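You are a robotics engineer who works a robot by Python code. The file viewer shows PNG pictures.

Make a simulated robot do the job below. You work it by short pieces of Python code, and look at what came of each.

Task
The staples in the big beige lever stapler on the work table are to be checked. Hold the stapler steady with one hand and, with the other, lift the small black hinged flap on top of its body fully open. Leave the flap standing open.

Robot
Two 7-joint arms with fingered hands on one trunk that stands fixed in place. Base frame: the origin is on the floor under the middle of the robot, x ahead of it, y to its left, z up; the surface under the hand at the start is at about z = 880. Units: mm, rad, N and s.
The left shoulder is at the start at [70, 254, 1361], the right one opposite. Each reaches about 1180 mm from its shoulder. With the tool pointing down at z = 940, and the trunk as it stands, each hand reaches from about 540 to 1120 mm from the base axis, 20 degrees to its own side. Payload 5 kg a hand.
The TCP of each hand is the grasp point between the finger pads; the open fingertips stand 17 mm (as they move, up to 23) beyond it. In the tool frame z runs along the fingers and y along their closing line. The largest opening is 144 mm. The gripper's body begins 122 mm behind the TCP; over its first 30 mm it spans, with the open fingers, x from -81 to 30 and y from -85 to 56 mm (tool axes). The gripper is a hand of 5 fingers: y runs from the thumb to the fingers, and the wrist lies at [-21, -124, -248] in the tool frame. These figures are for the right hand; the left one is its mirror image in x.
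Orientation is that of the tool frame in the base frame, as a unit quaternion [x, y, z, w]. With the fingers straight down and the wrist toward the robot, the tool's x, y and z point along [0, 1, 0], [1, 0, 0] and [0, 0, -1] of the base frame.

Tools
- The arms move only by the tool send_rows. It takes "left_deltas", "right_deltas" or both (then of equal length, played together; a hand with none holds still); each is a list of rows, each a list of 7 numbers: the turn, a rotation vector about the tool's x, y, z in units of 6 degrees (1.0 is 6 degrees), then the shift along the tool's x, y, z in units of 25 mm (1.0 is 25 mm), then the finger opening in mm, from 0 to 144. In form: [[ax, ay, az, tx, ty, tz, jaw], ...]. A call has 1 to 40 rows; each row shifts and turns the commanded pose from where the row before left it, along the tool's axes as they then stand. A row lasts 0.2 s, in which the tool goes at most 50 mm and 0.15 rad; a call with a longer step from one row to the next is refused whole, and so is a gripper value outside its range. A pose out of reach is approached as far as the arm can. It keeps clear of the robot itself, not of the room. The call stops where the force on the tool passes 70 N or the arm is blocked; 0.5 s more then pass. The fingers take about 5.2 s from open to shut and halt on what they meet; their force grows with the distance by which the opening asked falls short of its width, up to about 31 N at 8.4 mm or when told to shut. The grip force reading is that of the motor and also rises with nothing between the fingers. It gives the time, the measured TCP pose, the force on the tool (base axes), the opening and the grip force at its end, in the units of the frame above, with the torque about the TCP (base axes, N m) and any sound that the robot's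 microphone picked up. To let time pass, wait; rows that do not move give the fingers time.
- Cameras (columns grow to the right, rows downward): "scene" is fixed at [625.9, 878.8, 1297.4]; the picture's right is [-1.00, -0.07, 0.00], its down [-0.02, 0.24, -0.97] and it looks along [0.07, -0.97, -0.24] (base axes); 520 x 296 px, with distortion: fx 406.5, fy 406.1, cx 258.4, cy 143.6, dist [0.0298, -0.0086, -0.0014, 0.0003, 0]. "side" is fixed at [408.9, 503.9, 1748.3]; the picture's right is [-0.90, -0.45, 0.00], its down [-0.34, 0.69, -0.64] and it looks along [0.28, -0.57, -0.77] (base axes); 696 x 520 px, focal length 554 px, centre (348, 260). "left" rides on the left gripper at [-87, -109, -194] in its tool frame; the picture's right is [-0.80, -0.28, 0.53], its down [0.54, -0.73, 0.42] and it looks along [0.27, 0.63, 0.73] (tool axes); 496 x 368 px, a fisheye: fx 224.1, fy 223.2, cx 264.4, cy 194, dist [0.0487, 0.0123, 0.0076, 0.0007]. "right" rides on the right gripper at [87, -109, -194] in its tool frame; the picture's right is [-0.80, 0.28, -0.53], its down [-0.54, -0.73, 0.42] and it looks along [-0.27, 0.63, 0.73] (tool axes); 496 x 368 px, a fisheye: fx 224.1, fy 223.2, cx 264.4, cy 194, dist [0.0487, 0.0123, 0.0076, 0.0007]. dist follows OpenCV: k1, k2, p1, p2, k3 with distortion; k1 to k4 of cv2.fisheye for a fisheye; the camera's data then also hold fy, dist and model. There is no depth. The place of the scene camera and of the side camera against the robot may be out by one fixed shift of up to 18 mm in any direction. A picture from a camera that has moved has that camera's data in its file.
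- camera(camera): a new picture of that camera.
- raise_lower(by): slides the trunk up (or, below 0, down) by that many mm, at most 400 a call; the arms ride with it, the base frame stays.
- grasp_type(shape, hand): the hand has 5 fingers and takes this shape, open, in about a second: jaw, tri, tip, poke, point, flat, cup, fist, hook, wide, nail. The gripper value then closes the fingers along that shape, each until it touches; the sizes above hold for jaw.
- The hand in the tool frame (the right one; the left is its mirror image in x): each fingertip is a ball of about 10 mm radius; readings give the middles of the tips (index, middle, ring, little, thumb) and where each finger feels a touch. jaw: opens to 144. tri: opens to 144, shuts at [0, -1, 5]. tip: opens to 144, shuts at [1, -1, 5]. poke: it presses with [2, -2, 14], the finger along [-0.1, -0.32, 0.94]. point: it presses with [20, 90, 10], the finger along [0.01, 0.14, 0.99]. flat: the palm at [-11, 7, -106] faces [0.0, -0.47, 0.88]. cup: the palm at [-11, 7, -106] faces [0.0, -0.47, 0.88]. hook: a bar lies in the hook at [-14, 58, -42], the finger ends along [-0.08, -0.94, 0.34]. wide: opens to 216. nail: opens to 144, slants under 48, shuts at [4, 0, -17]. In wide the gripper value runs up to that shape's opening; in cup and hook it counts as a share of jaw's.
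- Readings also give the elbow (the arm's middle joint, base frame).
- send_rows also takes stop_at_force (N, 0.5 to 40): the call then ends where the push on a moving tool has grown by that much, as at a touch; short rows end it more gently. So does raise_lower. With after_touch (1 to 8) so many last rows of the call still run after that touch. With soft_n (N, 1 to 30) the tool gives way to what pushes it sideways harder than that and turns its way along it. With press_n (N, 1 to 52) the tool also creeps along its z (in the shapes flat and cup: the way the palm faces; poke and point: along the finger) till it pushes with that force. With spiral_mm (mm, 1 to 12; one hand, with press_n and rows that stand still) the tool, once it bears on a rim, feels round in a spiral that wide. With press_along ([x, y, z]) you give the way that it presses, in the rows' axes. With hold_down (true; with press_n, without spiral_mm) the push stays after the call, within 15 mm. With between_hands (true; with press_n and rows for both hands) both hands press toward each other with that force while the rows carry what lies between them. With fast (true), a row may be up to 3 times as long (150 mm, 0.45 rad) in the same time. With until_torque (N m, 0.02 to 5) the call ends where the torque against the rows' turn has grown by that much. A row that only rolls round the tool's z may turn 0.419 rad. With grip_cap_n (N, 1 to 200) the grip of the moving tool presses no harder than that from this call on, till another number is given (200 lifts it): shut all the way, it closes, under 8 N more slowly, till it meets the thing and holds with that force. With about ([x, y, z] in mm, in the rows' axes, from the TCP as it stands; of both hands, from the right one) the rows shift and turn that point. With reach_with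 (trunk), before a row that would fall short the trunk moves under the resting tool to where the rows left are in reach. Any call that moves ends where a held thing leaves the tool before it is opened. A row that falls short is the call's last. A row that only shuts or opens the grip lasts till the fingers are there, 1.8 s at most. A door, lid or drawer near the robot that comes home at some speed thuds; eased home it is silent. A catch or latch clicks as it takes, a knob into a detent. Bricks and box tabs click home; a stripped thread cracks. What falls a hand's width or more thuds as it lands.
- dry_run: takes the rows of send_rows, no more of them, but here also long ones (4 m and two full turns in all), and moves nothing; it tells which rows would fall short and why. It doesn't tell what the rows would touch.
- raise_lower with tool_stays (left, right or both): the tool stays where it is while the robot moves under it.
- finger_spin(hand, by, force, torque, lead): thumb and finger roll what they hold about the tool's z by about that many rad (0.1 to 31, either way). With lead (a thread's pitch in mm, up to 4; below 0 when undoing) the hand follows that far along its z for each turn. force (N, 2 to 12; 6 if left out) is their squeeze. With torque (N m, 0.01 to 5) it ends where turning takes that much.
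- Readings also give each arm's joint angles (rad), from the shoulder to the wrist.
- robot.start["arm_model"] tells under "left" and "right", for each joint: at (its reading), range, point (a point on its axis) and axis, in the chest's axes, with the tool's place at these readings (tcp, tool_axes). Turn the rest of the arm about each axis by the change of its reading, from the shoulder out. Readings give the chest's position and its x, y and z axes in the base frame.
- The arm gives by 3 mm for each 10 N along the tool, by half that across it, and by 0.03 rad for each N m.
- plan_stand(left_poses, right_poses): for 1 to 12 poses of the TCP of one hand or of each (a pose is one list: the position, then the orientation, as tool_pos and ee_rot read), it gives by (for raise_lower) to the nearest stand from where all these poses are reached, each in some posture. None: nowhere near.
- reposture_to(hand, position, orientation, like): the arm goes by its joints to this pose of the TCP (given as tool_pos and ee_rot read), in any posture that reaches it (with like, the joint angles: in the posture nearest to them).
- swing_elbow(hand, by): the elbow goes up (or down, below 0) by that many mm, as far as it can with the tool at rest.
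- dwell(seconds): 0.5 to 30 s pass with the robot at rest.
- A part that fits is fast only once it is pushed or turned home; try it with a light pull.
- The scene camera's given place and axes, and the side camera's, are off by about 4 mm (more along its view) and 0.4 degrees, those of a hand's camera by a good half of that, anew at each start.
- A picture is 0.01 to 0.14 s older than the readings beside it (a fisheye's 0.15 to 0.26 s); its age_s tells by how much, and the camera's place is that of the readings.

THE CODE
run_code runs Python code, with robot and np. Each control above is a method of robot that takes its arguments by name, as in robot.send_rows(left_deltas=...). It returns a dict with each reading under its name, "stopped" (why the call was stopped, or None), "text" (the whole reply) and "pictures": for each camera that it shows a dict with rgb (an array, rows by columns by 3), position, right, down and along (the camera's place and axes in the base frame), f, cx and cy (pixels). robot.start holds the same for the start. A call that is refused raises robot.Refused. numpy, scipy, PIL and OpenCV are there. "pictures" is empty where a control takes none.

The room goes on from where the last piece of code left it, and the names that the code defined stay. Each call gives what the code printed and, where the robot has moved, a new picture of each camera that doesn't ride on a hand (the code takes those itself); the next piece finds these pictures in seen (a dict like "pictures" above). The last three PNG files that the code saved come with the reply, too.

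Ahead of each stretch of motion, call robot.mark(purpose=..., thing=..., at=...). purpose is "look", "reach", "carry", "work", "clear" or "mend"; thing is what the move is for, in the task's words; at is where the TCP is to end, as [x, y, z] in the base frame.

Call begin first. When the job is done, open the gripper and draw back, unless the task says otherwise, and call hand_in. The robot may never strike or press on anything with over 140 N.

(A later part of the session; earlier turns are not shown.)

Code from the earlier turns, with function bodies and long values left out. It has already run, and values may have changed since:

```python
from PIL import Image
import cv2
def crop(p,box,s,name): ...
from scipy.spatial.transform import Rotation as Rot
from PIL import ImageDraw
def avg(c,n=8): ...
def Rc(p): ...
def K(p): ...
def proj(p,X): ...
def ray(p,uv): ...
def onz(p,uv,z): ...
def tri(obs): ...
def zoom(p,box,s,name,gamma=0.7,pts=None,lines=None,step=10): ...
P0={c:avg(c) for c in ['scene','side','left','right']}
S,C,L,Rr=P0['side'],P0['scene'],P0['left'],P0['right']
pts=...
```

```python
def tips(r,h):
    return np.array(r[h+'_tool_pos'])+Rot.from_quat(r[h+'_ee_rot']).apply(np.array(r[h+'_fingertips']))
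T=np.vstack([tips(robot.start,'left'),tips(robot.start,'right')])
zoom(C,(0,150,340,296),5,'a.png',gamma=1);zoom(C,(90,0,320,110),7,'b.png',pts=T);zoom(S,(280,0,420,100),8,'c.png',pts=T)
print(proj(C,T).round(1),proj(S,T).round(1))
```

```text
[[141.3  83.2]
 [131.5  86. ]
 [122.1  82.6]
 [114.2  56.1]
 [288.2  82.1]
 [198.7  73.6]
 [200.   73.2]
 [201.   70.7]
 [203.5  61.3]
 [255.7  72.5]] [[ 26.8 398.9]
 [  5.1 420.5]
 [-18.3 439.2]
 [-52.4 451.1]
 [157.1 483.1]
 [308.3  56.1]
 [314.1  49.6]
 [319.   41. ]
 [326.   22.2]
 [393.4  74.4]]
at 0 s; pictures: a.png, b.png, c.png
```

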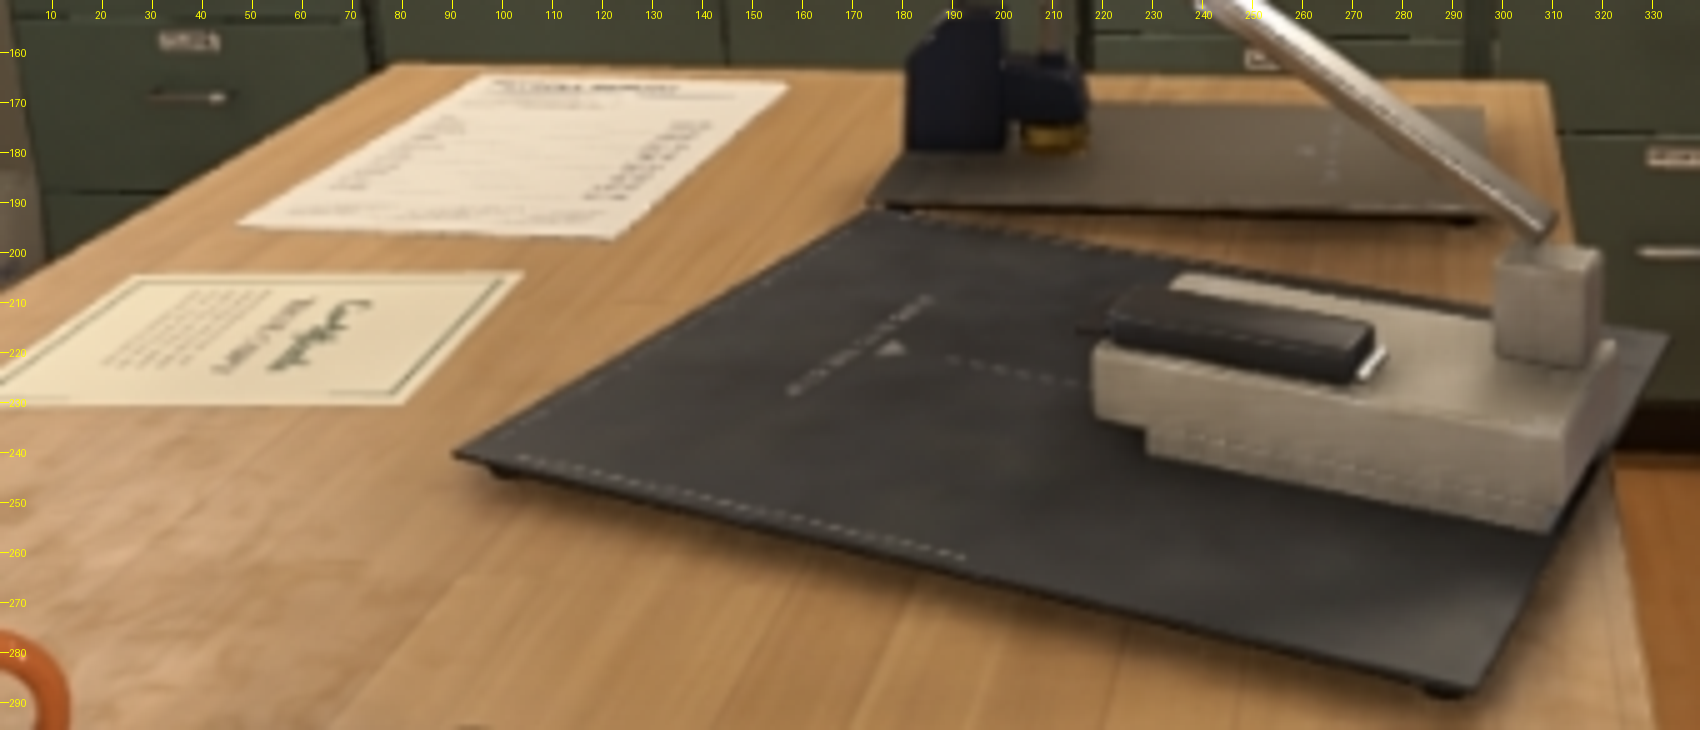

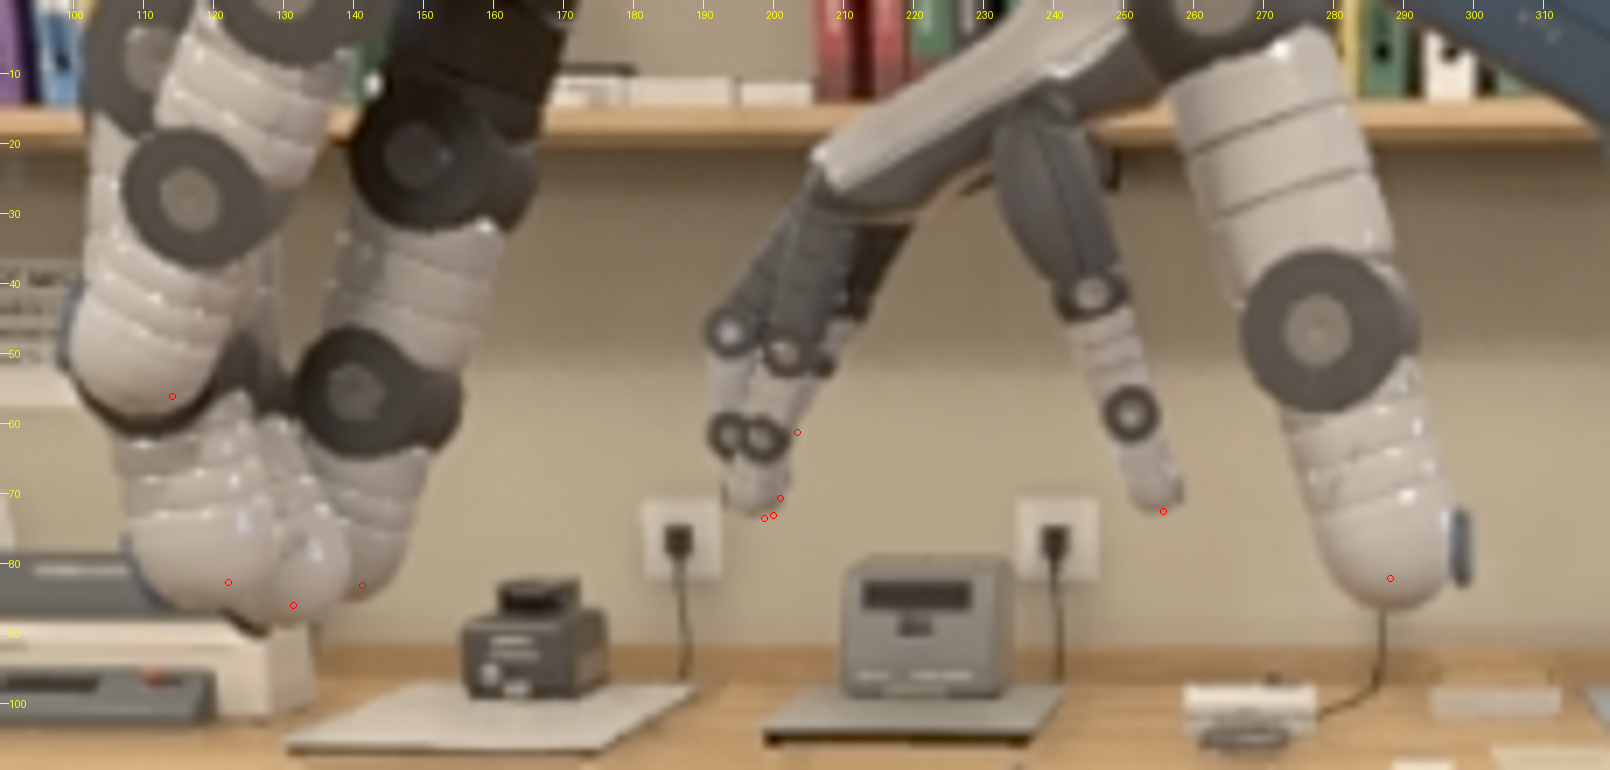

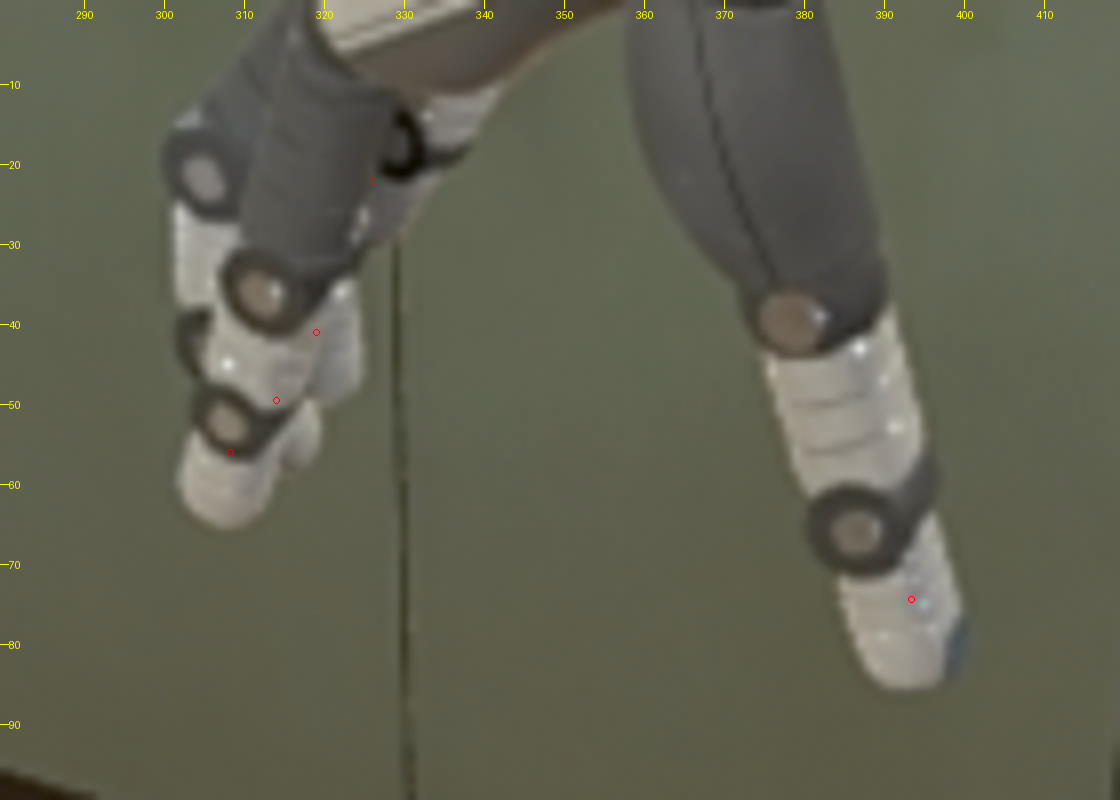

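```python
from scipy.optimize import least_squares
cams={'S':S,'C':C,'L':L,'R':Rr}
obs={}
for k,v in pts.items():
    obs[k]={'S':v[0],'C':v[1]}
    if v[2]: obs[k]['L']=v[2]
obs['plate FL']={'S':(142.5,302),'C':(89.7,240),'L':(380.3,129.7),'R':(96.3,116)}
obs['plate FR']={'S':(265,221),'C':(173.5,191),'L':(468,100),'R':(157.7,198.5)}
obs['plate RL']={'S':(298.7,468.3),'C':(294.7,286.7),'L':(429.7,277)}
obs['tri']={'S':(242.3,290.7),'C':(177.5,219.2),'L':(441.7,141.5),'R':(84.3,175.5)}
obs['cert1']={'S':(184.8,221),'C':(104.5,203.6),'L':(416.5,88.3),'R':(169.3,146.3)}
obs['cert2']={'S':(143.8,271.6),'C':(80,230.3),'L':(385.8,112.3),'R':(126.7,120.2)}
obs['cert3']={'S':(63.7,242.5),'L':(349.3,88.2),'R':(162.7,87.5)}
obs['cert4']={'S':(109.3,196.2),'C':(26.3,204.5),'L':(377.7,67.7),'R':(198.7,109.6)}
obs['rep1']={'S':(133,179.7),'C':(46.3,194.3),'L':(391.8,61),'R':(212.7,121.5)}
obs['rep2']={'S':(208.2,211.7),'C':(122.3,197.4),'L':(432,85.7),'R':(176.7,160.3)}
obs['rep3']={'S':(277.8,140.7),'C':(157.7,166.6),'L':(485.3,52),'R':(255.8,216.3)}
obs['rep4']={'S':(207.3,115.6),'C':(96,164.4),'L':(441,32)}
obs['g1']={'S':(266.3,214.5),'C':(172.5,189.6),'L':(470,96),'R':(165,200)}
obs['g2']={'S':(416,270.3),'R':(84.3,334.5)}
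obs['body FR top']['R']=(38.5,210)
obs['flap FL top']['R']=(15.5,179.5); obs['flap FR top']['R']=(21.5,190)
known={'Lth':(T[4],{'C':(287.7,77)}),'Lidx':(T[0],{'C':(138.7,77)}),'Llit':(T[3],{'C':(110,48.5)}),
'Rth':(T[9],{'C':(254.5,69.3),'S':(393,79.5)}),'Ridx':(T[5],{'C':(197.3,69.8),'S':(307.7,60)})}
def adj(p,dp,dr):
    q=dict(p); q['position']=np.array(p['position'])+dp; R=Rot.from_rotvec(dr)
    for k in ['right','down','along']: q[k]=R.apply(p[k])
    return q
def bundle(cams,obs,known,sig):
    cn=list(cams); pn=list(obs)
    X0=np.array([tri([(cams[c],uv) for c,uv in obs[k].items()])[0] for k in pn])
    def unpack(x):
        sh=x[:3]; cc={}
        for i,c in enumerate(cn):
            y=x[3+6*i:9+6*i]; cc[c]=adj(cams[c],y[:3]+(sh if c in 'SC' else 0),y[3:]*1e-3)
        return cc,x[3+6*len(cn):].reshape(-1,3)
    def res(x):
        cc,X=unpack(x); r=[x[:3]/9]
        for i,c in enumerate(cn):
            y=x[3+6*i:9+6*i]; r+= [y[:3]/sig[c][0],y[3:]/sig[c][1]]
            idx=[j for j,k in enumerate(pn) if c in obs[k]]
            uv=np.array([obs[pn[j]][c] for j in idx]); w=np.array([0.4 if pn[j][:3] in('cer','rep','tri','pla') else 0.9 for j in idx])
            r.append(((proj(cc[c],X[idx])-uv)/w[:,None]).ravel())
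        for k,(Xk,o) in known.items():
            for c,uv in o.items(): r.append((proj(cc[c],Xk)[0]-uv)/1.2)
        z=[X[j,2] for j,k in enumerate(pn) if k[:3] in('cer','rep')]; r.append((z-np.mean(z))/0.7)
        z=[X[j,2] for j,k in enumerate(pn) if k[:3] in('pla','tri')]; r.append((z-np.mean(z))/0.7)
        return np.concatenate(r)
    s=least_squares(res,np.r_[np.zeros(3+6*len(cn)),X0.ravel()],loss='soft_l1')
    cc,X=unpack(s.x); print('cost',s.cost,len(s.fun),'shift',s.x[:3].round(1)); print(s.x[3:3+6*len(cn)].reshape(-1,6).round(1))
    return cc,dict(zip(pn,X))
sig={'S':(3,5),'C':(3,5),'L':(2,3),'R':(2,3)}
cc,X=bundle(cams,obs,known,sig)
for k in X: print(k,X[k].round(1))
```

```text
cost 25.326179457980558 254 shift [ 2.7 -5.8 -0.6]
[[ 0.8  1.6  3.9 -0.4  0.1 -1.6]
 [-0.5 -2.6 -4.3  5.2 -3.2 -4.5]
 [-1.2  0.8  0.   1.3  4.1  1.5]
 [-0.  -2.3  0.2 -3.  -0.4  0.9]]
body FL top [765.  107.1 938. ]
body FR top [738.7  23.8 938. ]
body RL top [577.9 170.6 936.2]
body RR top [549.8  87.1 938. ]
body RL bot [582.2 170.3 894.5]
flap RL top [659.6 137.9 952.2]
flap RR top [650.3 109.9 952.4]
flap FL top [758.  104.1 950.9]
flap FR top [750.1  77.4 951.9]
tab L [773.4 103.2 943. ]
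tab R [762.3  68.7 943.9]
pin L [653.9 139.1 942.8]
pin R [646.6 116.1 944. ]
block RL top [567.  119.4 980.3]
block RR top [558.   94.8 980.9]
block FL top [601.7 107.1 978.5]
lever root L [583.2 106.9 992.7]
grip tip L [ 780.8   48.3 1114.3]
grip tip R [ 768.1   21.1 1118.7]
plate RR [515.9 -13.2 894.6]
plate RL [610.6 269.5 894.4]
plate FL [1028.3  129.7  894.1]
plate FR [ 932.1 -152.9  894.5]
tri [873.7  23.8 894.7]
cert1 [1094.9  -85.5  882.2]
cert2 [1083.8   64.2  881.8]
cert3 [1284.2   77.8  882.5]
cert4 [1294.7  -72.2  882.1]
rep1 [1282.2 -138.5  882.9]
rep2 [1066.1 -130.5  882.4]
rep3 [1056.1 -409.9  882.1]
rep4 [1273.  -417.3  882.4]
g1 [ 939.9 -170.4  893.6]
g2 [ 594.6 -171.4  893.4]
at 0 s; pictures: none, as the robot has not moved
```

```python
ang=np.arctan2(*( (X['plate FL']-X['plate RL'])+(X['plate FR']-X['plate RR']))[[1,0]])
U=np.array([np.cos(ang),np.sin(ang),0]);V=np.array([-np.sin(ang),np.cos(ang),0]);Z=np.array([0,0,1.])
O=(X['pin L']+X['pin R'])/2;O[2]=0
B=np.array([U,V,Z])
toS=lambda p:(np.array(p)-O)@B.T
toW=lambda s:np.array(s,float)@B+O
print(np.degrees(ang),O)
for k in list(X)[:24]: print(k,toS(X[k]).round(1))
print('table edge',onz(cc['S'],(447,270),882),onz(cc['S'],(345,500),882))
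print('embosser handle',tri([(cc['S'],(357,135)),(cc['C'],(236,112))]))
for n,uv in [('mug',(298,172)),('stamp',(330,212)),('stamp2',(301,230)),('pad',(348,280))]: print(n,onz(cc['L'],uv,885).round())
robot.mark(purpose='reach',thing='stapler body (right hand) and its flap (left hand)',at=[640,-60,990])
r=robot.grasp_type(shape='flat',hand='right')
r=robot.grasp_type(shape='point',hand='left')
print(r['text'])
Pl=robot.camera(camera='left')['pictures']['left'];Pr=robot.camera(camera='right')['pictures']['right']
Image.fromarray(np.hstack([Pl['rgb'],Pr['rgb']])).resize((1984,736),Image.BICUBIC).save('c.png')
```

```text
-18.523497538388696 [650.2397207 127.5966685   0.       ]
body FL top [115.3  17.  938. ]
body FR top [116.9 -70.3 938. ]
body RL top [-82.3  17.8 936.2]
body RR top [-82.3 -70.3 938. ]
body RL bot [-78.1  18.9 894.5]
flap RL top [  5.6  12.7 952.2]
flap RR top [  5.7 -16.8 952.4]
flap FL top [109.7  12.  950.9]
flap FR top [110.6 -15.9 951.9]
tab L [124.5  16.  943. ]
tab R [125.  -20.2 943.9]
pin L [-2.000e-01  1.210e+01  9.428e+02]
pin R [ 2.00e-01 -1.21e+01  9.44e+02]
block RL top [-76.3 -34.2 980.3]
block RR top [-77.  -60.4 980.9]
block FL top [-39.5 -34.8 978.5]
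lever root L [-57.  -40.9 992.7]
grip tip L [ 149.   -33.8 1114.3]
grip tip R [ 145.6  -63.6 1118.7]
plate RR [ -82.7 -176.2  894.6]
plate RL [-82.7 122.  894.4]
plate FL [357.8 122.1 894.1]
plate FR [ 356.4 -176.4  894.5]
tri [244.9 -27.4 894.7]
table edge [ 541.33001818 -208.7876985   882.        ] [527.83498867 276.28767113 882.        ]
embosser handle (array([ 772.22023724, -267.74275296, 1095.03936147]), [1.1, 1.1])
mug [1079.  422.  885.]
stamp [891. 398. 885.]
stamp2 [890. 496. 885.]
pad [701. 439. 885.]
t: 2.5
left_tool_pos: [709.3, 438.2, 1258.3]
left_ee_rot: [0.706, 0.708, 0.0, -0.002]
left_contact_force: [0.2, 0.4, 0.8]
left_ft_torque: [-0.01, 0.0, -0.01]
left_finger_gap: 136.5
left_finger_force: 0.0
left_shape: point
left_fingertips: [[-19.1, 88.6, -0.1], [14.0, -9.5, -77.8], [35.4, -13.6, -86.3], [53.2, -15.0, -88.6], [-24.7, 48.1, -40.7]]
left_joint angles: [0.866, 0.857, -0.192, 1.941, 0.929, -1.873, 0.421]
left_elbow: [327.6, 605.0, 1188.4]
right_tool_pos: [803.5, -299.0, 1215.6]
right_ee_rot: [0.707, 0.707, 0.0, -0.001]
right_contact_force: [-0.1, 0.4, -0.3]
right_ft_torque: [-0.01, -0.02, 0.0]
right_finger_gap: 0.0
right_finger_force: 0.0
right_shape: flat
right_fingertips: [[15.7, 132.1, -29.6], [-15.2, 151.2, -28.0], [-46.2, 138.3, -34.4], [-76.5, 103.7, -46.4], [57.8, 80.1, -66.9]]
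right_joint angles: [1.484, 0.937, -1.222, 1.801, -2.04, 1.412, -2.316]
right_elbow: [374.2, -610.9, 1347.8]
trunk travel left (down, up): [-459.0, 481.0]
chest position: [7.3, -0.6, 1361.0]
chest axes: [[1.0, 0.0, -0.0056], [0.0, 1.0, -0.0003], [0.0056, 0.0003, 1.0]]
at 2 s; pictures: scene, side, c.png
```

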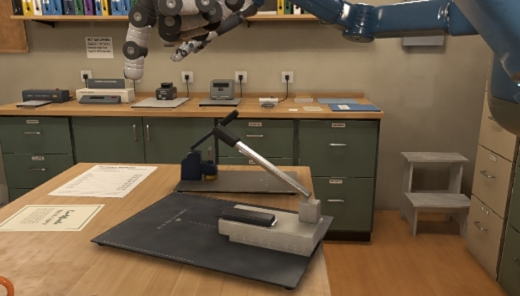

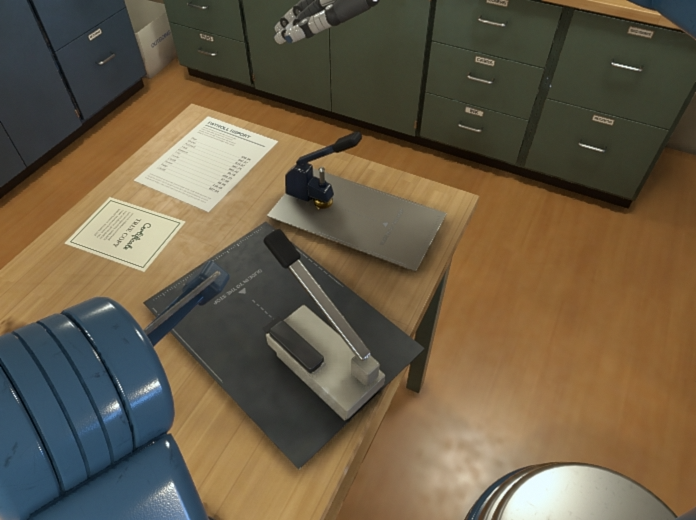

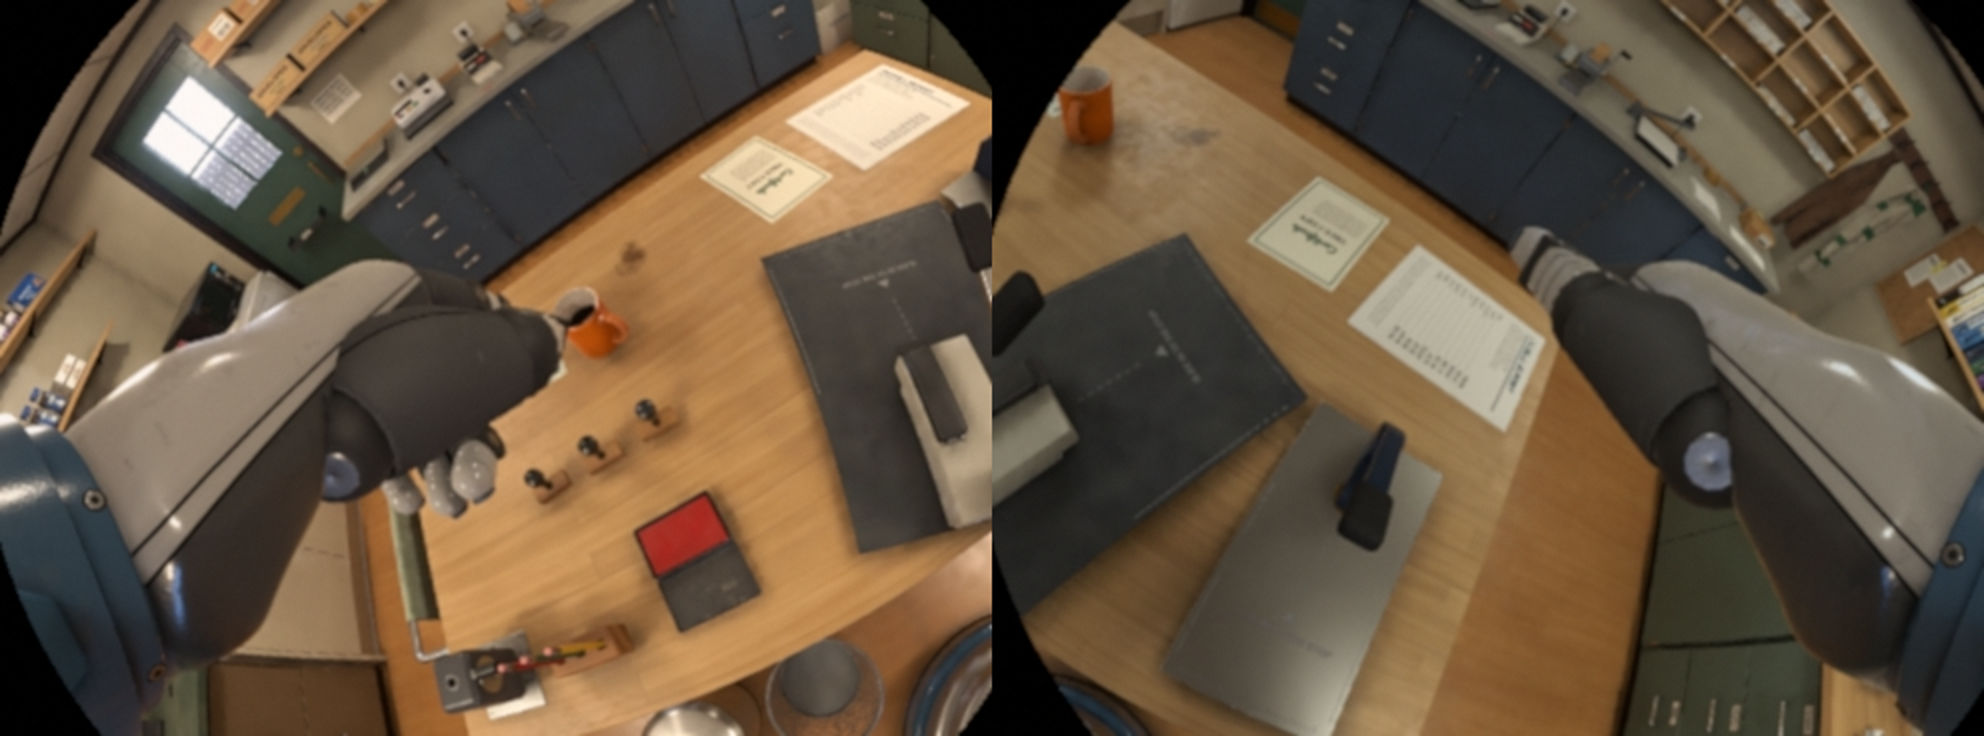

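```python
from scipy.spatial.transform import Slerp
last=r
def pose(h,r=None):
    r=r or last
    return np.array(r[h+'_tool_pos'],float),Rot.from_quat(r[h+'_ee_rot'])
def rows_from(p0,R0,poses,jaw=144):
    out=[]
    for p,R in poses:
        a=(R0.inv()*R).as_rotvec()/np.radians(6); t=R0.inv().apply(p-p0)/25
        out.append([*map(float,a),*map(float,t),jaw]); p0,R0=p,R
    return out
rv=lambda ax,d:Rot.from_rotvec(np.array(ax)*np.radians(d))
Rdown=Rot.from_matrix(np.array([V,U,-Z]).T)
def RL(th,ph,yaw=0): return rv(Z,yaw)*rv(U,-ph)*rv(V,th)*Rdown
def RRt(slope,roll,az):
    R=rv(V,-(61.9-slope))*Rdown
    return rv(Z,az)*rv(U,roll)*R
tipL=np.array([-19.1,88.6,0]); tipR=np.array([-15.2,151.2,-28])
RR1=RRt(22,5,80)
print('R tips rel',(RR1.apply(np.array(last['right_fingertips'])-tipR)@B.T).round(1))
RL1=RL(50,40)
print('L finger dir',(RL1.apply([-.01,.14,.99])@B.T).round(2))
print('L tips rel',(RL1.apply(np.array(last['left_fingertips'])-tipL)@B.T).round(1))
AM=robot.start['arm_model']
def fk(h,q,r=None):
    r=r or last; m=AM[h]; T=np.eye(4); P_=[]
    for i in range(7):
        pt=np.array(m['point'][i]); P_.append(T[:3,:3]@pt+T[:3,3])
        R=Rot.from_rotvec(np.array(m['axis'][i])*(q[i]-m['at'][i])).as_matrix(); A=np.eye(4);A[:3,:3]=R;A[:3,3]=pt-R@pt;T=T@A
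    Cx=np.array(r['chest axes']).T;c=np.array(r['chest position'])
    return Cx@(T[:3,:3]@m['tcp']+T[:3,3])+c,Rot.from_matrix(Cx@T[:3,:3]@np.array(m['tool_axes']).T),np.array(P_)@Cx.T+c
def ik(h,p,R,q0):
    rg=np.array(AM[h]['range'])
    def f(q):
        a,b,_=fk(h,q); return np.r_[a-p,300*(b*R.inv()).as_rotvec(),3*(q-q0)]
    s=least_squares(f,np.clip(q0,rg[:,0]+1e-3,rg[:,1]-1e-3),bounds=(rg[:,0],rg[:,1])); return s.x,np.linalg.norm(s.fun[:6])
def bez(P_,t):
    P_=[np.array(p,float) for p in P_]
    while len(P_)>1: P_=[(1-t)*a+t*b for a,b in zip(P_,P_[1:])]
    return P_[0]
sm=lambda t:t*t*(3-2*t)
def path(h,tip,ctrl,R1,n,rotend=1.0):
    p0,R0=pose(h); sl=Slerp([0,1],Rot.concatenate([R0,R1])); out=[]
    for i in range(1,n+1):
        t=sm(i/n); R=sl(sm(min(1,i/n/rotend))); out.append((bez([p0+R0.apply(tip)]+ctrl,t)-R.apply(tip),R))
    return out
n=22
pr=path('right',tipR,[np.array([740,-160,1230]),toW([40,-150,1020]),toW([45,-42,963])],RR1,n,0.9)
pl=path('left',tipL,[toW([150,200,1200]),toW([190,50,1020]),toW([165,8,945])],RL1,n,0.9)
for h,ps in(('right',pr),('left',pl)):
    q=np.array(last[h+'_joint angles'])
    for i,(p,R) in enumerate(ps):
        q,e=ik(h,p,R,q)
        if i%3==0: J=fk(h,q)[2]; print(h,i,q.round(2),round(e,1),'elb',J[3].round(),'wr',J[5].round(),'tipS',toS(p+R.apply(tipR if h=='right' else tipL)).round())
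rowsR=rows_from(*pose('right'),pr);rowsL=rows_from(*pose('left'),pl)
for rw in(rowsR,rowsL): a=np.array(rw);print(np.linalg.norm(a[:,:3],axis=1).max()*np.radians(6),np.linalg.norm(a[:,3:6],axis=1).max()*25)
print(robot.dry_run(left_deltas=rowsL,right_deltas=rowsR)['text'])
```

```text
R tips rel [[-34.   -9.9  -8.3]
 [  0.    0.    0. ]
 [ 27.7 -19.1  -6.1]
 [ 50.4 -57.9 -21.6]
 [-86.8 -65.4  -9.3]]
L finger dir [-0.67 -0.49 -0.56]
L tips rel [[ 1.000e-01  0.000e+00  0.000e+00]
 [-3.500e+00  1.058e+02  7.460e+01]
 [ 4.000e-01  1.277e+02  6.740e+01]
 [ 1.300e+00  1.430e+02  5.790e+01]
 [ 5.100e+00  3.250e+01  4.740e+01]]
right 0 [ 1.48  0.93 -1.22  1.79 -2.04  1.4  -2.32] 0.0 elb [ 375. -611. 1344.] wr [ 675. -321. 1462.] tipS [ 425. -321. 1243.]
right 3 [ 1.42  1.02 -1.21  1.97 -2.05  1.3  -2.29] 0.0 elb [ 340. -638. 1332.] wr [ 616. -320. 1438.] tipS [ 366. -301. 1236.]
right 6 [ 1.28  1.16 -1.21  2.22 -2.14  1.06 -2.25] 0.0 elb [ 282. -670. 1311.] wr [ 530. -320. 1370.] tipS [ 268. -263. 1205.]
right 9 [ 1.05  1.23 -1.27  2.34 -2.44  0.71 -2.21] 0.0 elb [ 239. -684. 1276.] wr [ 468. -317. 1258.] tipS [ 169. -212. 1144.]
right 12 [ 0.78  1.15 -1.28  2.25 -2.8   0.36 -2.21] 0.0 elb [ 233. -668. 1209.] wr [ 454. -303. 1128.] tipS [  95. -155. 1070.]
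right 15 [ 0.65  0.99 -1.29  2.04 -2.86  0.08 -2.39] 0.0 elb [ 250. -628. 1141.] wr [ 479. -280. 1022.] tipS [  56. -100. 1007.]
right 18 [ 0.68  0.87 -1.37  1.87 -2.86 -0.08 -2.46] 0.0 elb [ 281. -592. 1113.] wr [ 510. -254.  966.] tipS [ 45. -58. 973.]
right 21 [ 0.68  0.83 -1.37  1.83 -2.86 -0.08 -2.47] 0.0 elb [ 289. -578. 1102.] wr [ 516. -239.  955.] tipS [ 45. -42. 963.]
left 0 [ 0.88  0.85 -0.21  1.91  0.92 -1.87  0.41] 0.0 elb [ 334.  599. 1186.] wr [ 589.  458. 1507.] tipS [  49.  321. 1257.]
left 3 [ 0.94  0.78 -0.26  1.82  0.97 -1.91  0.39] 0.0 elb [ 363.  575. 1188.] wr [ 628.  446. 1506.] tipS [  73.  291. 1240.]
left 6 [ 1.    0.66 -0.33  1.64  1.04 -1.96  0.35] 0.0 elb [ 405.  529. 1185.] wr [ 701.  421. 1482.] tipS [ 110.  232. 1199.]
left 9 [ 1.03  0.52 -0.39  1.4   1.11 -1.98  0.27] 0.0 elb [ 441.  472. 1176.] wr [ 788.  386. 1420.] tipS [ 145.  159. 1133.]
left 12 [ 1.05  0.38 -0.44  1.1   1.16 -1.98  0.14] 0.0 elb [ 468.  411. 1171.] wr [ 867.  347. 1328.] tipS [ 167.   91. 1058.]
left 15 [ 1.1   0.25 -0.49  0.76  1.19 -1.97 -0.04] 0.0 elb [ 492.  354. 1183.] wr [ 920.  316. 1237.] tipS [172.  41. 995.]
left 18 [ 1.16  0.17 -0.52  0.5   1.18 -1.95 -0.19] 0.0 elb [ 507.  315. 1203.] wr [ 939.  297. 1179.] tipS [168.  15. 957.]
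left 21 [ 1.14  0.17 -0.52  0.51  1.18 -1.95 -0.18] 0.0 elb [ 504.  314. 1194.] wr [ 935.  292. 1166.] tipS [165.   8. 945.]
0.09348550652617126 40.08413368487454
0.09284680164175112 31.27034465316756
every row is in reach
left fingertips at the last pose, as now bent (base frame): [[809.0, 80.0, 946.0], [839.0, 182.0, 1021.0], [849.0, 201.0, 1014.0], [856.0, 215.0, 1005.0], [823.0, 109.0, 994.0]]
right fingertips at the last pose, as now bent (base frame): [[643.0, 74.0, 954.0], [679.0, 72.0, 962.0], [699.0, 45.0, 956.0], [709.0, 1.0, 942.0], [576.0, 38.0, 953.0]]
at 2 s; pictures: scene, side
```

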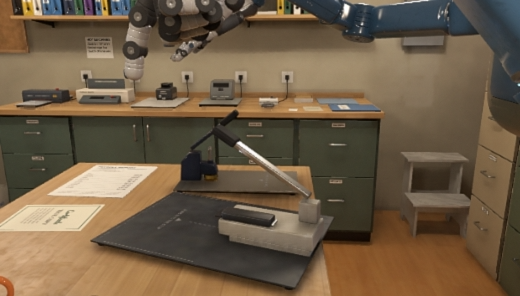

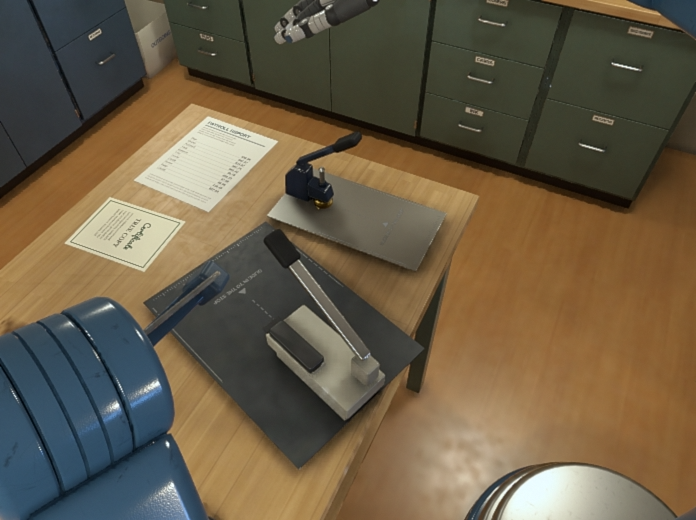

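```python
def RRt(slope,roll,az):
    return rv(Z,az)*rv(U,roll)*rv(V,slope-28.1)*Rdown
for sl_,ro in[(22,5),(22,3),(25,3),(20,4)]:
    print(sl_,ro,(RRt(sl_,ro,80).apply(np.array(last['right_fingertips'])-tipR)@B.T).round(1).tolist())
q0=np.array([1.14,0.17,-0.52,0.51,1.18,-1.95,-0.18])
for th,ph in[(50,40),(50,50),(45,50),(42,50),(40,52),(35,50),(45,45)]:
    R=RL(th,ph); d=R.apply([-.01,.14,.99])@B.T
    out=[]
    for s in([160,8,940],[126,3,924],[80,3,1010],[-30,3,1045]):
        q,e=ik('left',toW(s)-R.apply(tipL),R,np.array([1.0,0.6,-0.4,1.0,1.1,-1.8,0.]))
        out.append((q[[3,5]].round(2).tolist(),round(e,1)))
    lit=R.apply(np.array([[60,20,-62],[82,25,-115],[-87,-109,-194]])-tipL)@B.T
    print(th,ph,d.round(2),'normal elev',round(np.degrees(np.arctan2(-d[0],-d[2]))),out,lit.round().tolist())
```

```text
22 5 [[-33.7, -13.5, 2.3], [0.0, 0.0, 0.0], [28.5, -18.7, 2.3], [52.7, -59.2, 7.9], [-81.9, -61.5, 37.4]]
22 3 [[-33.7, -13.5, 1.2], [0.0, 0.0, 0.0], [28.4, -18.7, 3.4], [52.4, -59.2, 10.0], [-83.2, -61.3, 34.9]]
25 3 [[-33.7, -13.5, 2.2], [0.0, 0.0, 0.0], [28.5, -18.5, 4.1], [52.7, -58.5, 12.6], [-82.7, -59.6, 38.8]]
20 4 [[-33.8, -13.5, 1.1], [0.0, 0.0, 0.0], [28.4, -18.9, 2.3], [52.4, -59.6, 7.2], [-82.9, -62.4, 33.5]]
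50 40 [-0.67 -0.49 -0.56] normal elev 50 [([0.55, -1.96], np.float64(0.1)), ([0.8, -1.98], np.float64(0.0)), ([1.14, -2.01], np.float64(0.0)), ([1.55, -2.01], np.float64(0.0))] [[3.0, 120.0, 20.0], [47.0, 156.0, 29.0], [22.0, 125.0, 255.0]]
50 50 [-0.67 -0.58 -0.47] normal elev 55 [([0.17, -1.92], np.float64(4.9)), ([0.59, -1.99], np.float64(0.1)), ([1.02, -2.01], np.float64(0.0)), ([1.47, -2.01], np.float64(0.0))] [[3.0, 122.0, -1.0], [47.0, 159.0, 1.0], [22.0, 168.0, 229.0]]
45 50 [-0.6  -0.62 -0.51] normal elev 50 [([0.56, -1.92], np.float64(0.1)), ([0.79, -1.94], np.float64(0.0)), ([1.14, -2.01], np.float64(0.0)), ([1.55, -2.01], np.float64(0.0))] [[-5.0, 122.0, -1.0], [36.0, 162.0, 4.0], [-3.0, 168.0, 230.0]]
42 50 [-0.56 -0.64 -0.53] normal elev 47 [([0.7, -1.9], np.float64(0.0)), ([0.89, -1.9], np.float64(0.0)), ([1.21, -1.99], np.float64(0.0)), ([1.6, -1.97], np.float64(0.0))] [[-9.0, 121.0, -1.0], [30.0, 163.0, 5.0], [-17.0, 168.0, 230.0]]
40 52 [-0.53 -0.67 -0.51] normal elev 46 [([0.74, -1.88], np.float64(0.0)), ([0.91, -1.88], np.float64(0.0)), ([1.23, -1.96], np.float64(0.0)), ([1.61, -1.94], np.float64(0.0))] [[-13.0, 121.0, -6.0], [25.0, 164.0, -0.0], [-27.0, 175.0, 223.0]]
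35 50 [-0.45 -0.69 -0.57] normal elev 39 [([0.94, -1.81], np.float64(0.0)), ([1.08, -1.8], np.float64(0.0)), ([1.35, -1.88], np.float64(0.0)), ([1.71, -1.88], np.float64(0.0))] [[-21.0, 120.0, -3.0], [14.0, 165.0, 7.0], [-51.0, 165.0, 227.0]]
45 45 [-0.6  -0.57 -0.56] normal elev 47 [([0.68, -1.92], np.float64(0.0)), ([0.88, -1.93], np.float64(0.0)), ([1.2, -2.01], np.float64(0.0)), ([1.59, -2.01], np.float64(0.0))] [[-5.0, 121.0, 9.0], [36.0, 161.0, 18.0], [-3.0, 148.0, 244.0]]
at 2 s; pictures: none, as the robot has not moved
```

```python
RR1=RRt(19,5,80); RL1=RL(43,48)
def segd(p,a,b):
    t=np.clip((p-a)@(b-a)/((b-a)@(b-a)),0,1); return np.linalg.norm(p-a-np.outer(t,b-a),axis=1)
def handpts(h):
    s=1 if h=='right' else -1; T=np.array(last[h+'_fingertips']); P_=[];rad=[]
    mcp=np.array([[14*s,45,-110],[-11*s,50,-105],[-35*s,42,-112],[-60*s,30,-120],[20*s,-35,-140]])
    for t,m in zip(T,mcp):
        for k in np.linspace(0,1,6): P_.append(t*(1-k)+m*k);rad.append(11+8*k)
    for k in np.linspace(0,1,4): P_.append(np.array([-21*s,10,-135])*(1-k)+np.array([-21*s,-124,-248])*k);rad.append(58)
    P_.append([87*s,-109,-194]);rad.append(35)
    return np.array(P_),np.array(rad)
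OBS={'lever':(toW([-57,-48,992]),toW([100,-48,1087]),13),'grip':(toW([100,-48,1087]),toW([142,-48,1112]),20),'emb':(np.array([885,-262,990.]),np.array([772,-268,1095.]),22)}
def clear(h,ps):
    P_,rad=handpts(h); o={}
    for k,(a,b,r_) in OBS.items():
        d=[(segd(p+R.apply(P_),a,b)-rad-r_).min() for p,R in ps]; o[k]=(round(min(d)),int(np.argmin(d)))
    o['zmin']=round(min(((p+R.apply(P_))[:,2]-rad).min() for p,R in ps)); return o
n=20
pr=path('right',tipR,[np.array([740,-170,1230]),toW([45,-130,1010]),toW([50,-42,962])],RR1,n,0.9)
pl=path('left',tipL,[toW([140,200,1190]),toW([185,45,1000]),toW([155,6,930])],RL1,n,0.9)
for h,ps in(('right',pr),('left',pl)):
    q=np.array(last[h+'_joint angles'])
    for i,(p,R) in enumerate(ps):
        q,e=ik(h,p,R,q)
        if i%4==3: J=fk(h,q)[2]; print(h,i,q.round(2),round(e,1),'elb',J[3].round(),'wr',J[5].round(),'tipS',toS(p+R.apply(tipR if h=='right' else tipL)).round())
    print(clear(h,ps))
rowsR=rows_from(*pose('right'),pr);rowsL=rows_from(*pose('left'),pl)
for rw in(rowsR,rowsL): a=np.array(rw);print(np.linalg.norm(a[:,:3],axis=1).max()*np.radians(6),np.linalg.norm(a[:,3:6],axis=1).max()*25)
print(robot.dry_run(left_deltas=rowsL,right_deltas=rowsR)['text'])
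```

```text
right 3 [ 1.44  1.01 -1.21  1.97 -2.    1.35 -2.33] 0.0 elb [ 345. -634. 1338.] wr [ 618. -317. 1450.] tipS [ 355. -299. 1233.]
right 7 [ 1.3   1.13 -1.23  2.24 -2.    1.13 -2.41] 0.0 elb [ 295. -663. 1312.] wr [ 524. -300. 1373.] tipS [ 209. -233. 1169.]
right 11 [ 1.12  1.08 -1.35  2.27 -2.11  0.85 -2.64] 0.0 elb [ 300. -651. 1259.] wr [ 501. -267. 1248.] tipS [  96. -144. 1060.]
right 15 [ 1.06  0.93 -1.45  2.09 -2.02  0.67 -2.96] 0.0 elb [ 340. -610. 1215.] wr [ 541. -230. 1157.] tipS [ 53. -71. 982.]
right 19 [ 1.08  0.87 -1.5   2.02 -2.01  0.63 -2.99] 0.0 elb [ 362. -588. 1208.] wr [ 556. -208. 1135.] tipS [ 50. -42. 962.]
{'lever': (32, 19), 'grip': (63, 12), 'emb': (58, 8), 'zmin': 951}
left 3 [ 0.92  0.77 -0.24  1.82  0.99 -1.9   0.39] 0.0 elb [ 361.  573. 1181.] wr [ 630.  450. 1498.] tipS [  75.  284. 1233.]
left 7 [ 0.94  0.59 -0.3   1.56  1.12 -1.91  0.32] 0.0 elb [ 407.  506. 1156.] wr [ 735.  421. 1426.] tipS [ 126.  188. 1151.]
left 11 [ 0.94  0.4  -0.36  1.18  1.23 -1.9   0.14] 0.0 elb [ 439.  425. 1130.] wr [ 843.  378. 1281.] tipS [ 160.   84. 1038.]
left 15 [ 0.98  0.26 -0.4   0.77  1.28 -1.9  -0.09] 0.0 elb [ 466.  362. 1135.] wr [ 899.  346. 1153.] tipS [162.  22. 955.]
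left 19 [ 0.97  0.24 -0.41  0.72  1.28 -1.89 -0.14] 0.0 elb [ 465.  351. 1128.] wr [ 898.  336. 1119.] tipS [155.   6. 930.]
{'lever': (124, 14), 'grip': (116, 13), 'emb': (328, 19), 'zmin': 919}
0.08960731651929604 39.50485379389764
0.10270083438554518 36.246001181284676
every row is in reach
left fingertips at the last pose, as now bent (base frame): [[798.0, 82.0, 931.0], [817.0, 196.0, 990.0], [826.0, 215.0, 980.0], [832.0, 228.0, 969.0], [808.0, 119.0, 974.0]]
right fingertips at the last pose, as now bent (base frame): [[647.0, 69.0, 962.0], [683.0, 71.0, 961.0], [704.0, 44.0, 963.0], [715.0, -3.0, 967.0], [585.0, 37.0, 995.0]]
at 2 s; pictures: scene, side
```

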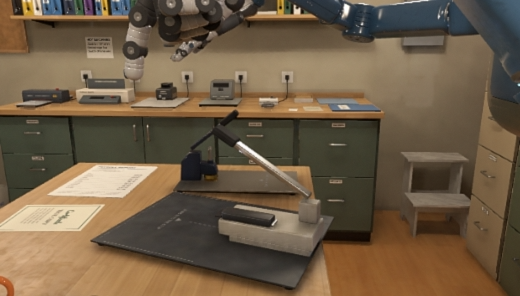

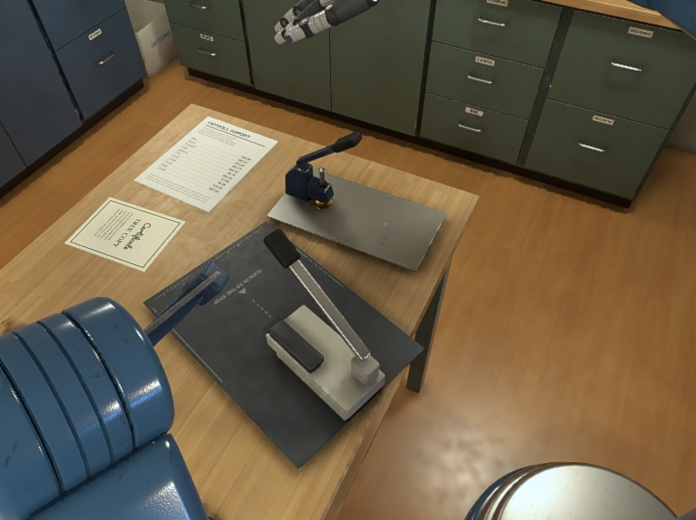

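```python
RR1=RRt(19,5,74)
pr=path('right',tipR,[np.array([740,-170,1230]),toW([45,-130,1010]),toW([52,-41,962])],RR1,n,0.9)
rowsR=rows_from(*pose('right'),pr)
print(clear('right',pr))
d=robot.dry_run(left_deltas=rowsL,right_deltas=rowsR)['text'];print(d[:60])
assert d.startswith('every row')
def rep(r):
    global last; last=r
    print('t',r['t'],'stopped',r['stopped'])
    for h in('left','right'):
        print(h,'tipsS',toS(tips(r,h))[:3 if h=='right' else 1].round(1).tolist(),'F_S',(np.array(r[h+'_contact_force'])@B.T).round(1),'q',r[h+'_joint angles'])
    print([l for l in r['text'].split('\n') if not any(l.startswith(k) for k in robot.start)or l.startswith('the')])
robot.mark(purpose='reach',thing='stapler body (right hand) and the black flap (left hand)',at=pr[-1][0].round().tolist())
r=robot.send_rows(left_deltas=rowsL,right_deltas=rowsR);rep(r)
print(r['text'])
P1={c:avg(c,6) for c in['left','right']}
Image.fromarray(np.hstack([P1['left']['rgb'],P1['right']['rgb']])).resize((1984,736),Image.BICUBIC).save('c.png')
```

```text
{'lever': (24, 19), 'grip': (62, 12), 'emb': (60, 8), 'zmin': 951}
every row is in reach
left fingertips at the last pose, as n
t 7.6 stopped None
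left tipsS [[153.8, 4.4, 930.1]] F_S [ 0.  -0.1 -0.2] q [0.979, 0.325, -0.614, 0.792, 1.501, -1.815, -0.086]
right tipsS [[18.2, -51.8, 962.3], [53.2, -42.0, 961.0], [79.4, -63.9, 962.6]] F_S [ 0.5 -0.6  0.3] q [1.011, 0.867, -1.452, 2.103, -2.255, 0.695, -2.73]
["left joints allow a turn about the tool's z of: [0.349, -1.745]", "right joints allow a turn about the tool's z of: [6.109, -0.175]"]
t: 7.6
left_tool_pos: [754.5, 158.3, 956.2]
left_ee_rot: [0.778, 0.374, -0.502, -0.051]
left_contact_force: [0.0, -0.1, -0.2]
left_ft_torque: [0.04, 0.03, -0.02]
left_finger_gap: 136.5
left_finger_force: 0.1
left_shape: point
left_fingertips: [[-19.1, 88.6, -0.1], [14.0, -9.8, -81.8], [35.5, -13.7, -88.9], [53.4, -15.1, -93.7], [-25.3, 43.3, -38.3]]
left_joint angles: [0.979, 0.325, -0.614, 0.792, 1.501, -1.815, -0.086]
left_elbow: [459.6, 386.3, 1134.2]
right_tool_pos: [588.8, -37.3, 911.4]
right_ee_rot: [0.3, 0.95, 0.087, -0.018]
right_contact_force: [0.3, -0.7, 0.3]
right_ft_torque: [0.02, -0.02, -0.01]
right_finger_gap: 0.0
right_finger_force: 0.1
right_shape: flat
right_fingertips: [[15.7, 132.1, -29.6], [-15.2, 151.2, -28.0], [-46.2, 138.3, -34.4], [-76.5, 103.7, -46.4], [57.8, 80.1, -66.9]]
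right_joint angles: [1.011, 0.867, -1.452, 2.103, -2.255, 0.695, -2.73]
right_elbow: [351.1, -587.9, 1192.7]
left joints allow a turn about the tool's z of: [0.349, -1.745]
right joints allow a turn about the tool's z of: [6.109, -0.175]
trunk travel left (down, up): [-459.0, 481.0]
chest position: [8.8, -0.5, 1361.1]
chest axes: [[1.0, 0.0, -0.006], [0.0, 1.0, 0.0001], [0.006, -0.0001, 1.0]]
at 8 s; pictures: scene, side, c.png
```

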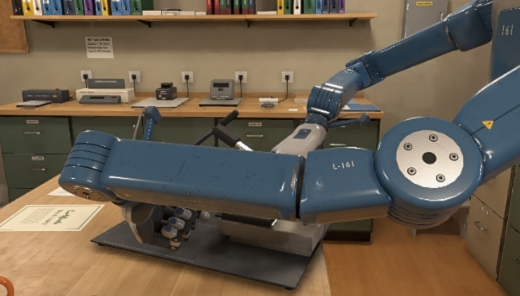

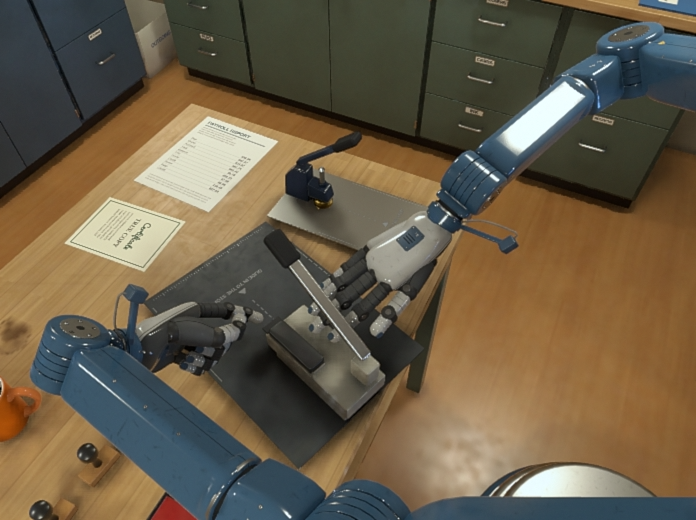

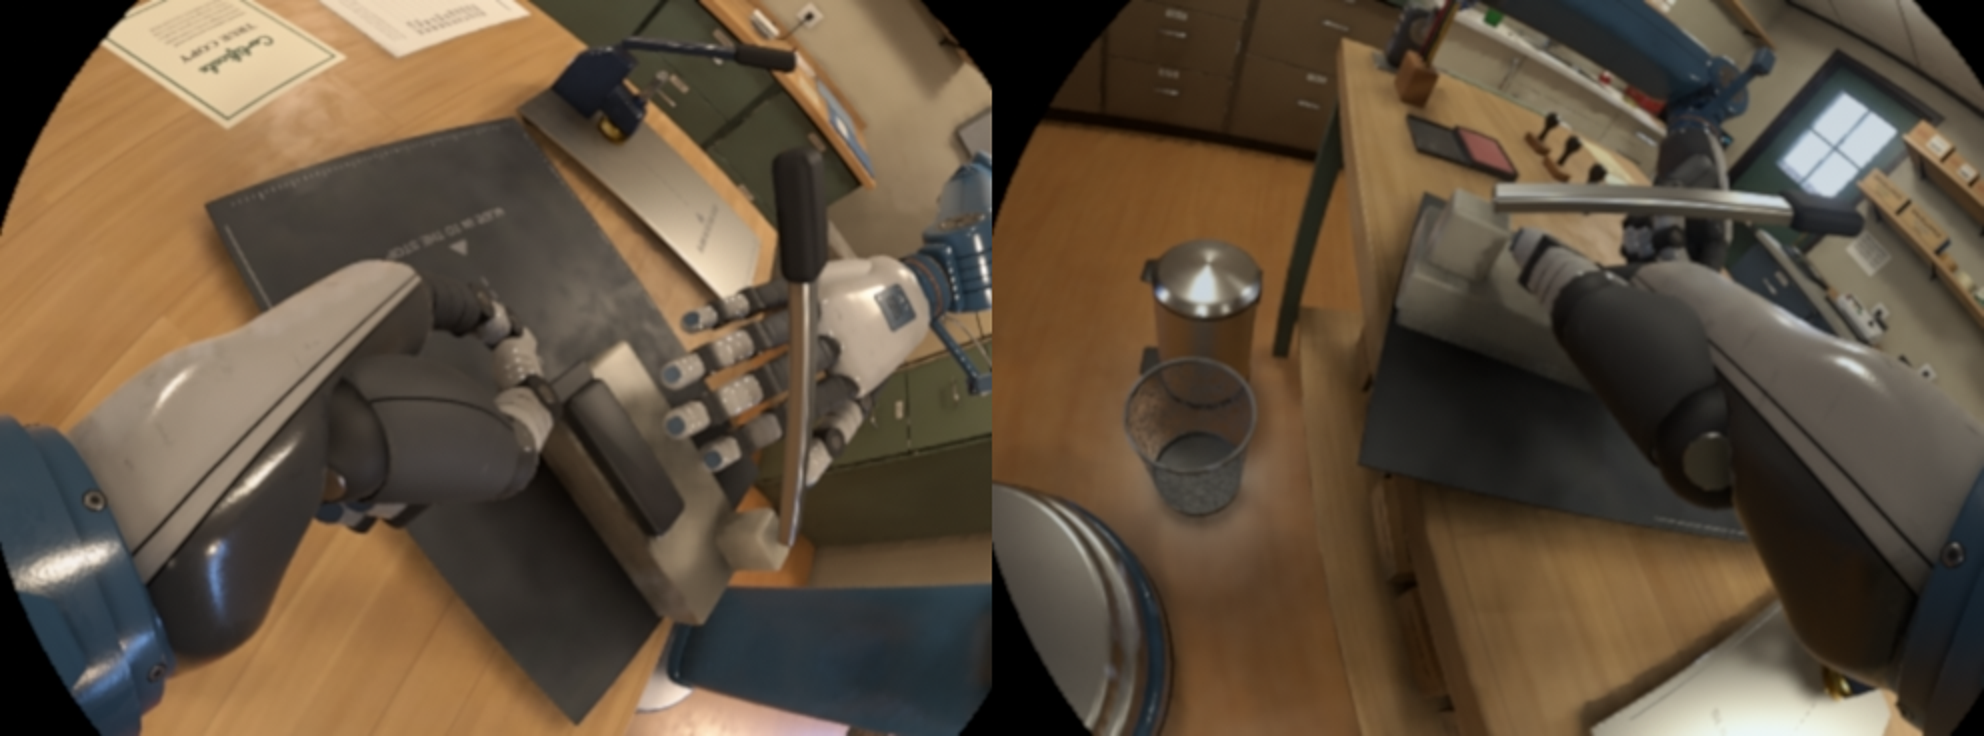

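```python
def boxl(u0,u1,v0,v1,z0,z1,f=lambda s:s):
    c=lambda *a:toW(f(np.array(a,float))); Ls=[]
    for z in(z0,z1):
        for v in(v0,v1): Ls.append((c(u0,v,z),c(u1,v,z)))
        for u in(u0,u1): Ls.append((c(u,v0,z),c(u,v1,z)))
    for u in(u0,u1):
        for v in(v0,v1): Ls.append((c(u,v,z0),c(u,v,z1)))
    return Ls
HZ=942.5
def fl(a):
    a=np.radians(a)
    return lambda s:np.array([s[0]*np.cos(a)-(s[2]-HZ)*np.sin(a),s[1],HZ+s[0]*np.sin(a)+(s[2]-HZ)*np.cos(a)])
def model(a=0): return boxl(-82,116,-70,17.5,908,938)+boxl(3,112,-18,14,939,953,fl(a))+boxl(112,125,-20,16,943,943,fl(a))
# hand camera corrections, in the camera's own axes
def corr(p,c):
    p0=cams[c];q0=cc[c]; q=dict(p)
    q['position']=np.array(p['position'])+Rc(p).T@Rc(p0)@(q0['position']-np.array(p0['position']))
    M=Rc(q0)@Rc(p0).T@Rc(p); q['right'],q['down'],q['along']=M; return q
P1['side']=avg('side',6)
zoom(corr(P1['left'],'L'),(230,140,420,330),6,'a.png',lines=model(),pts=np.vstack([tips(last,'left'),tips(last,'right')]))
zoom(P1['left'],(240,150,360,290),8,'b.png')
zoom(corr(P1['side'],'S'),(215,280,395,425),6,'c.png',lines=model(),pts=np.vstack([tips(last,'left'),tips(last,'right')]))
```

```text
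at 8 s; pictures: a.png, b.png, c.png
```

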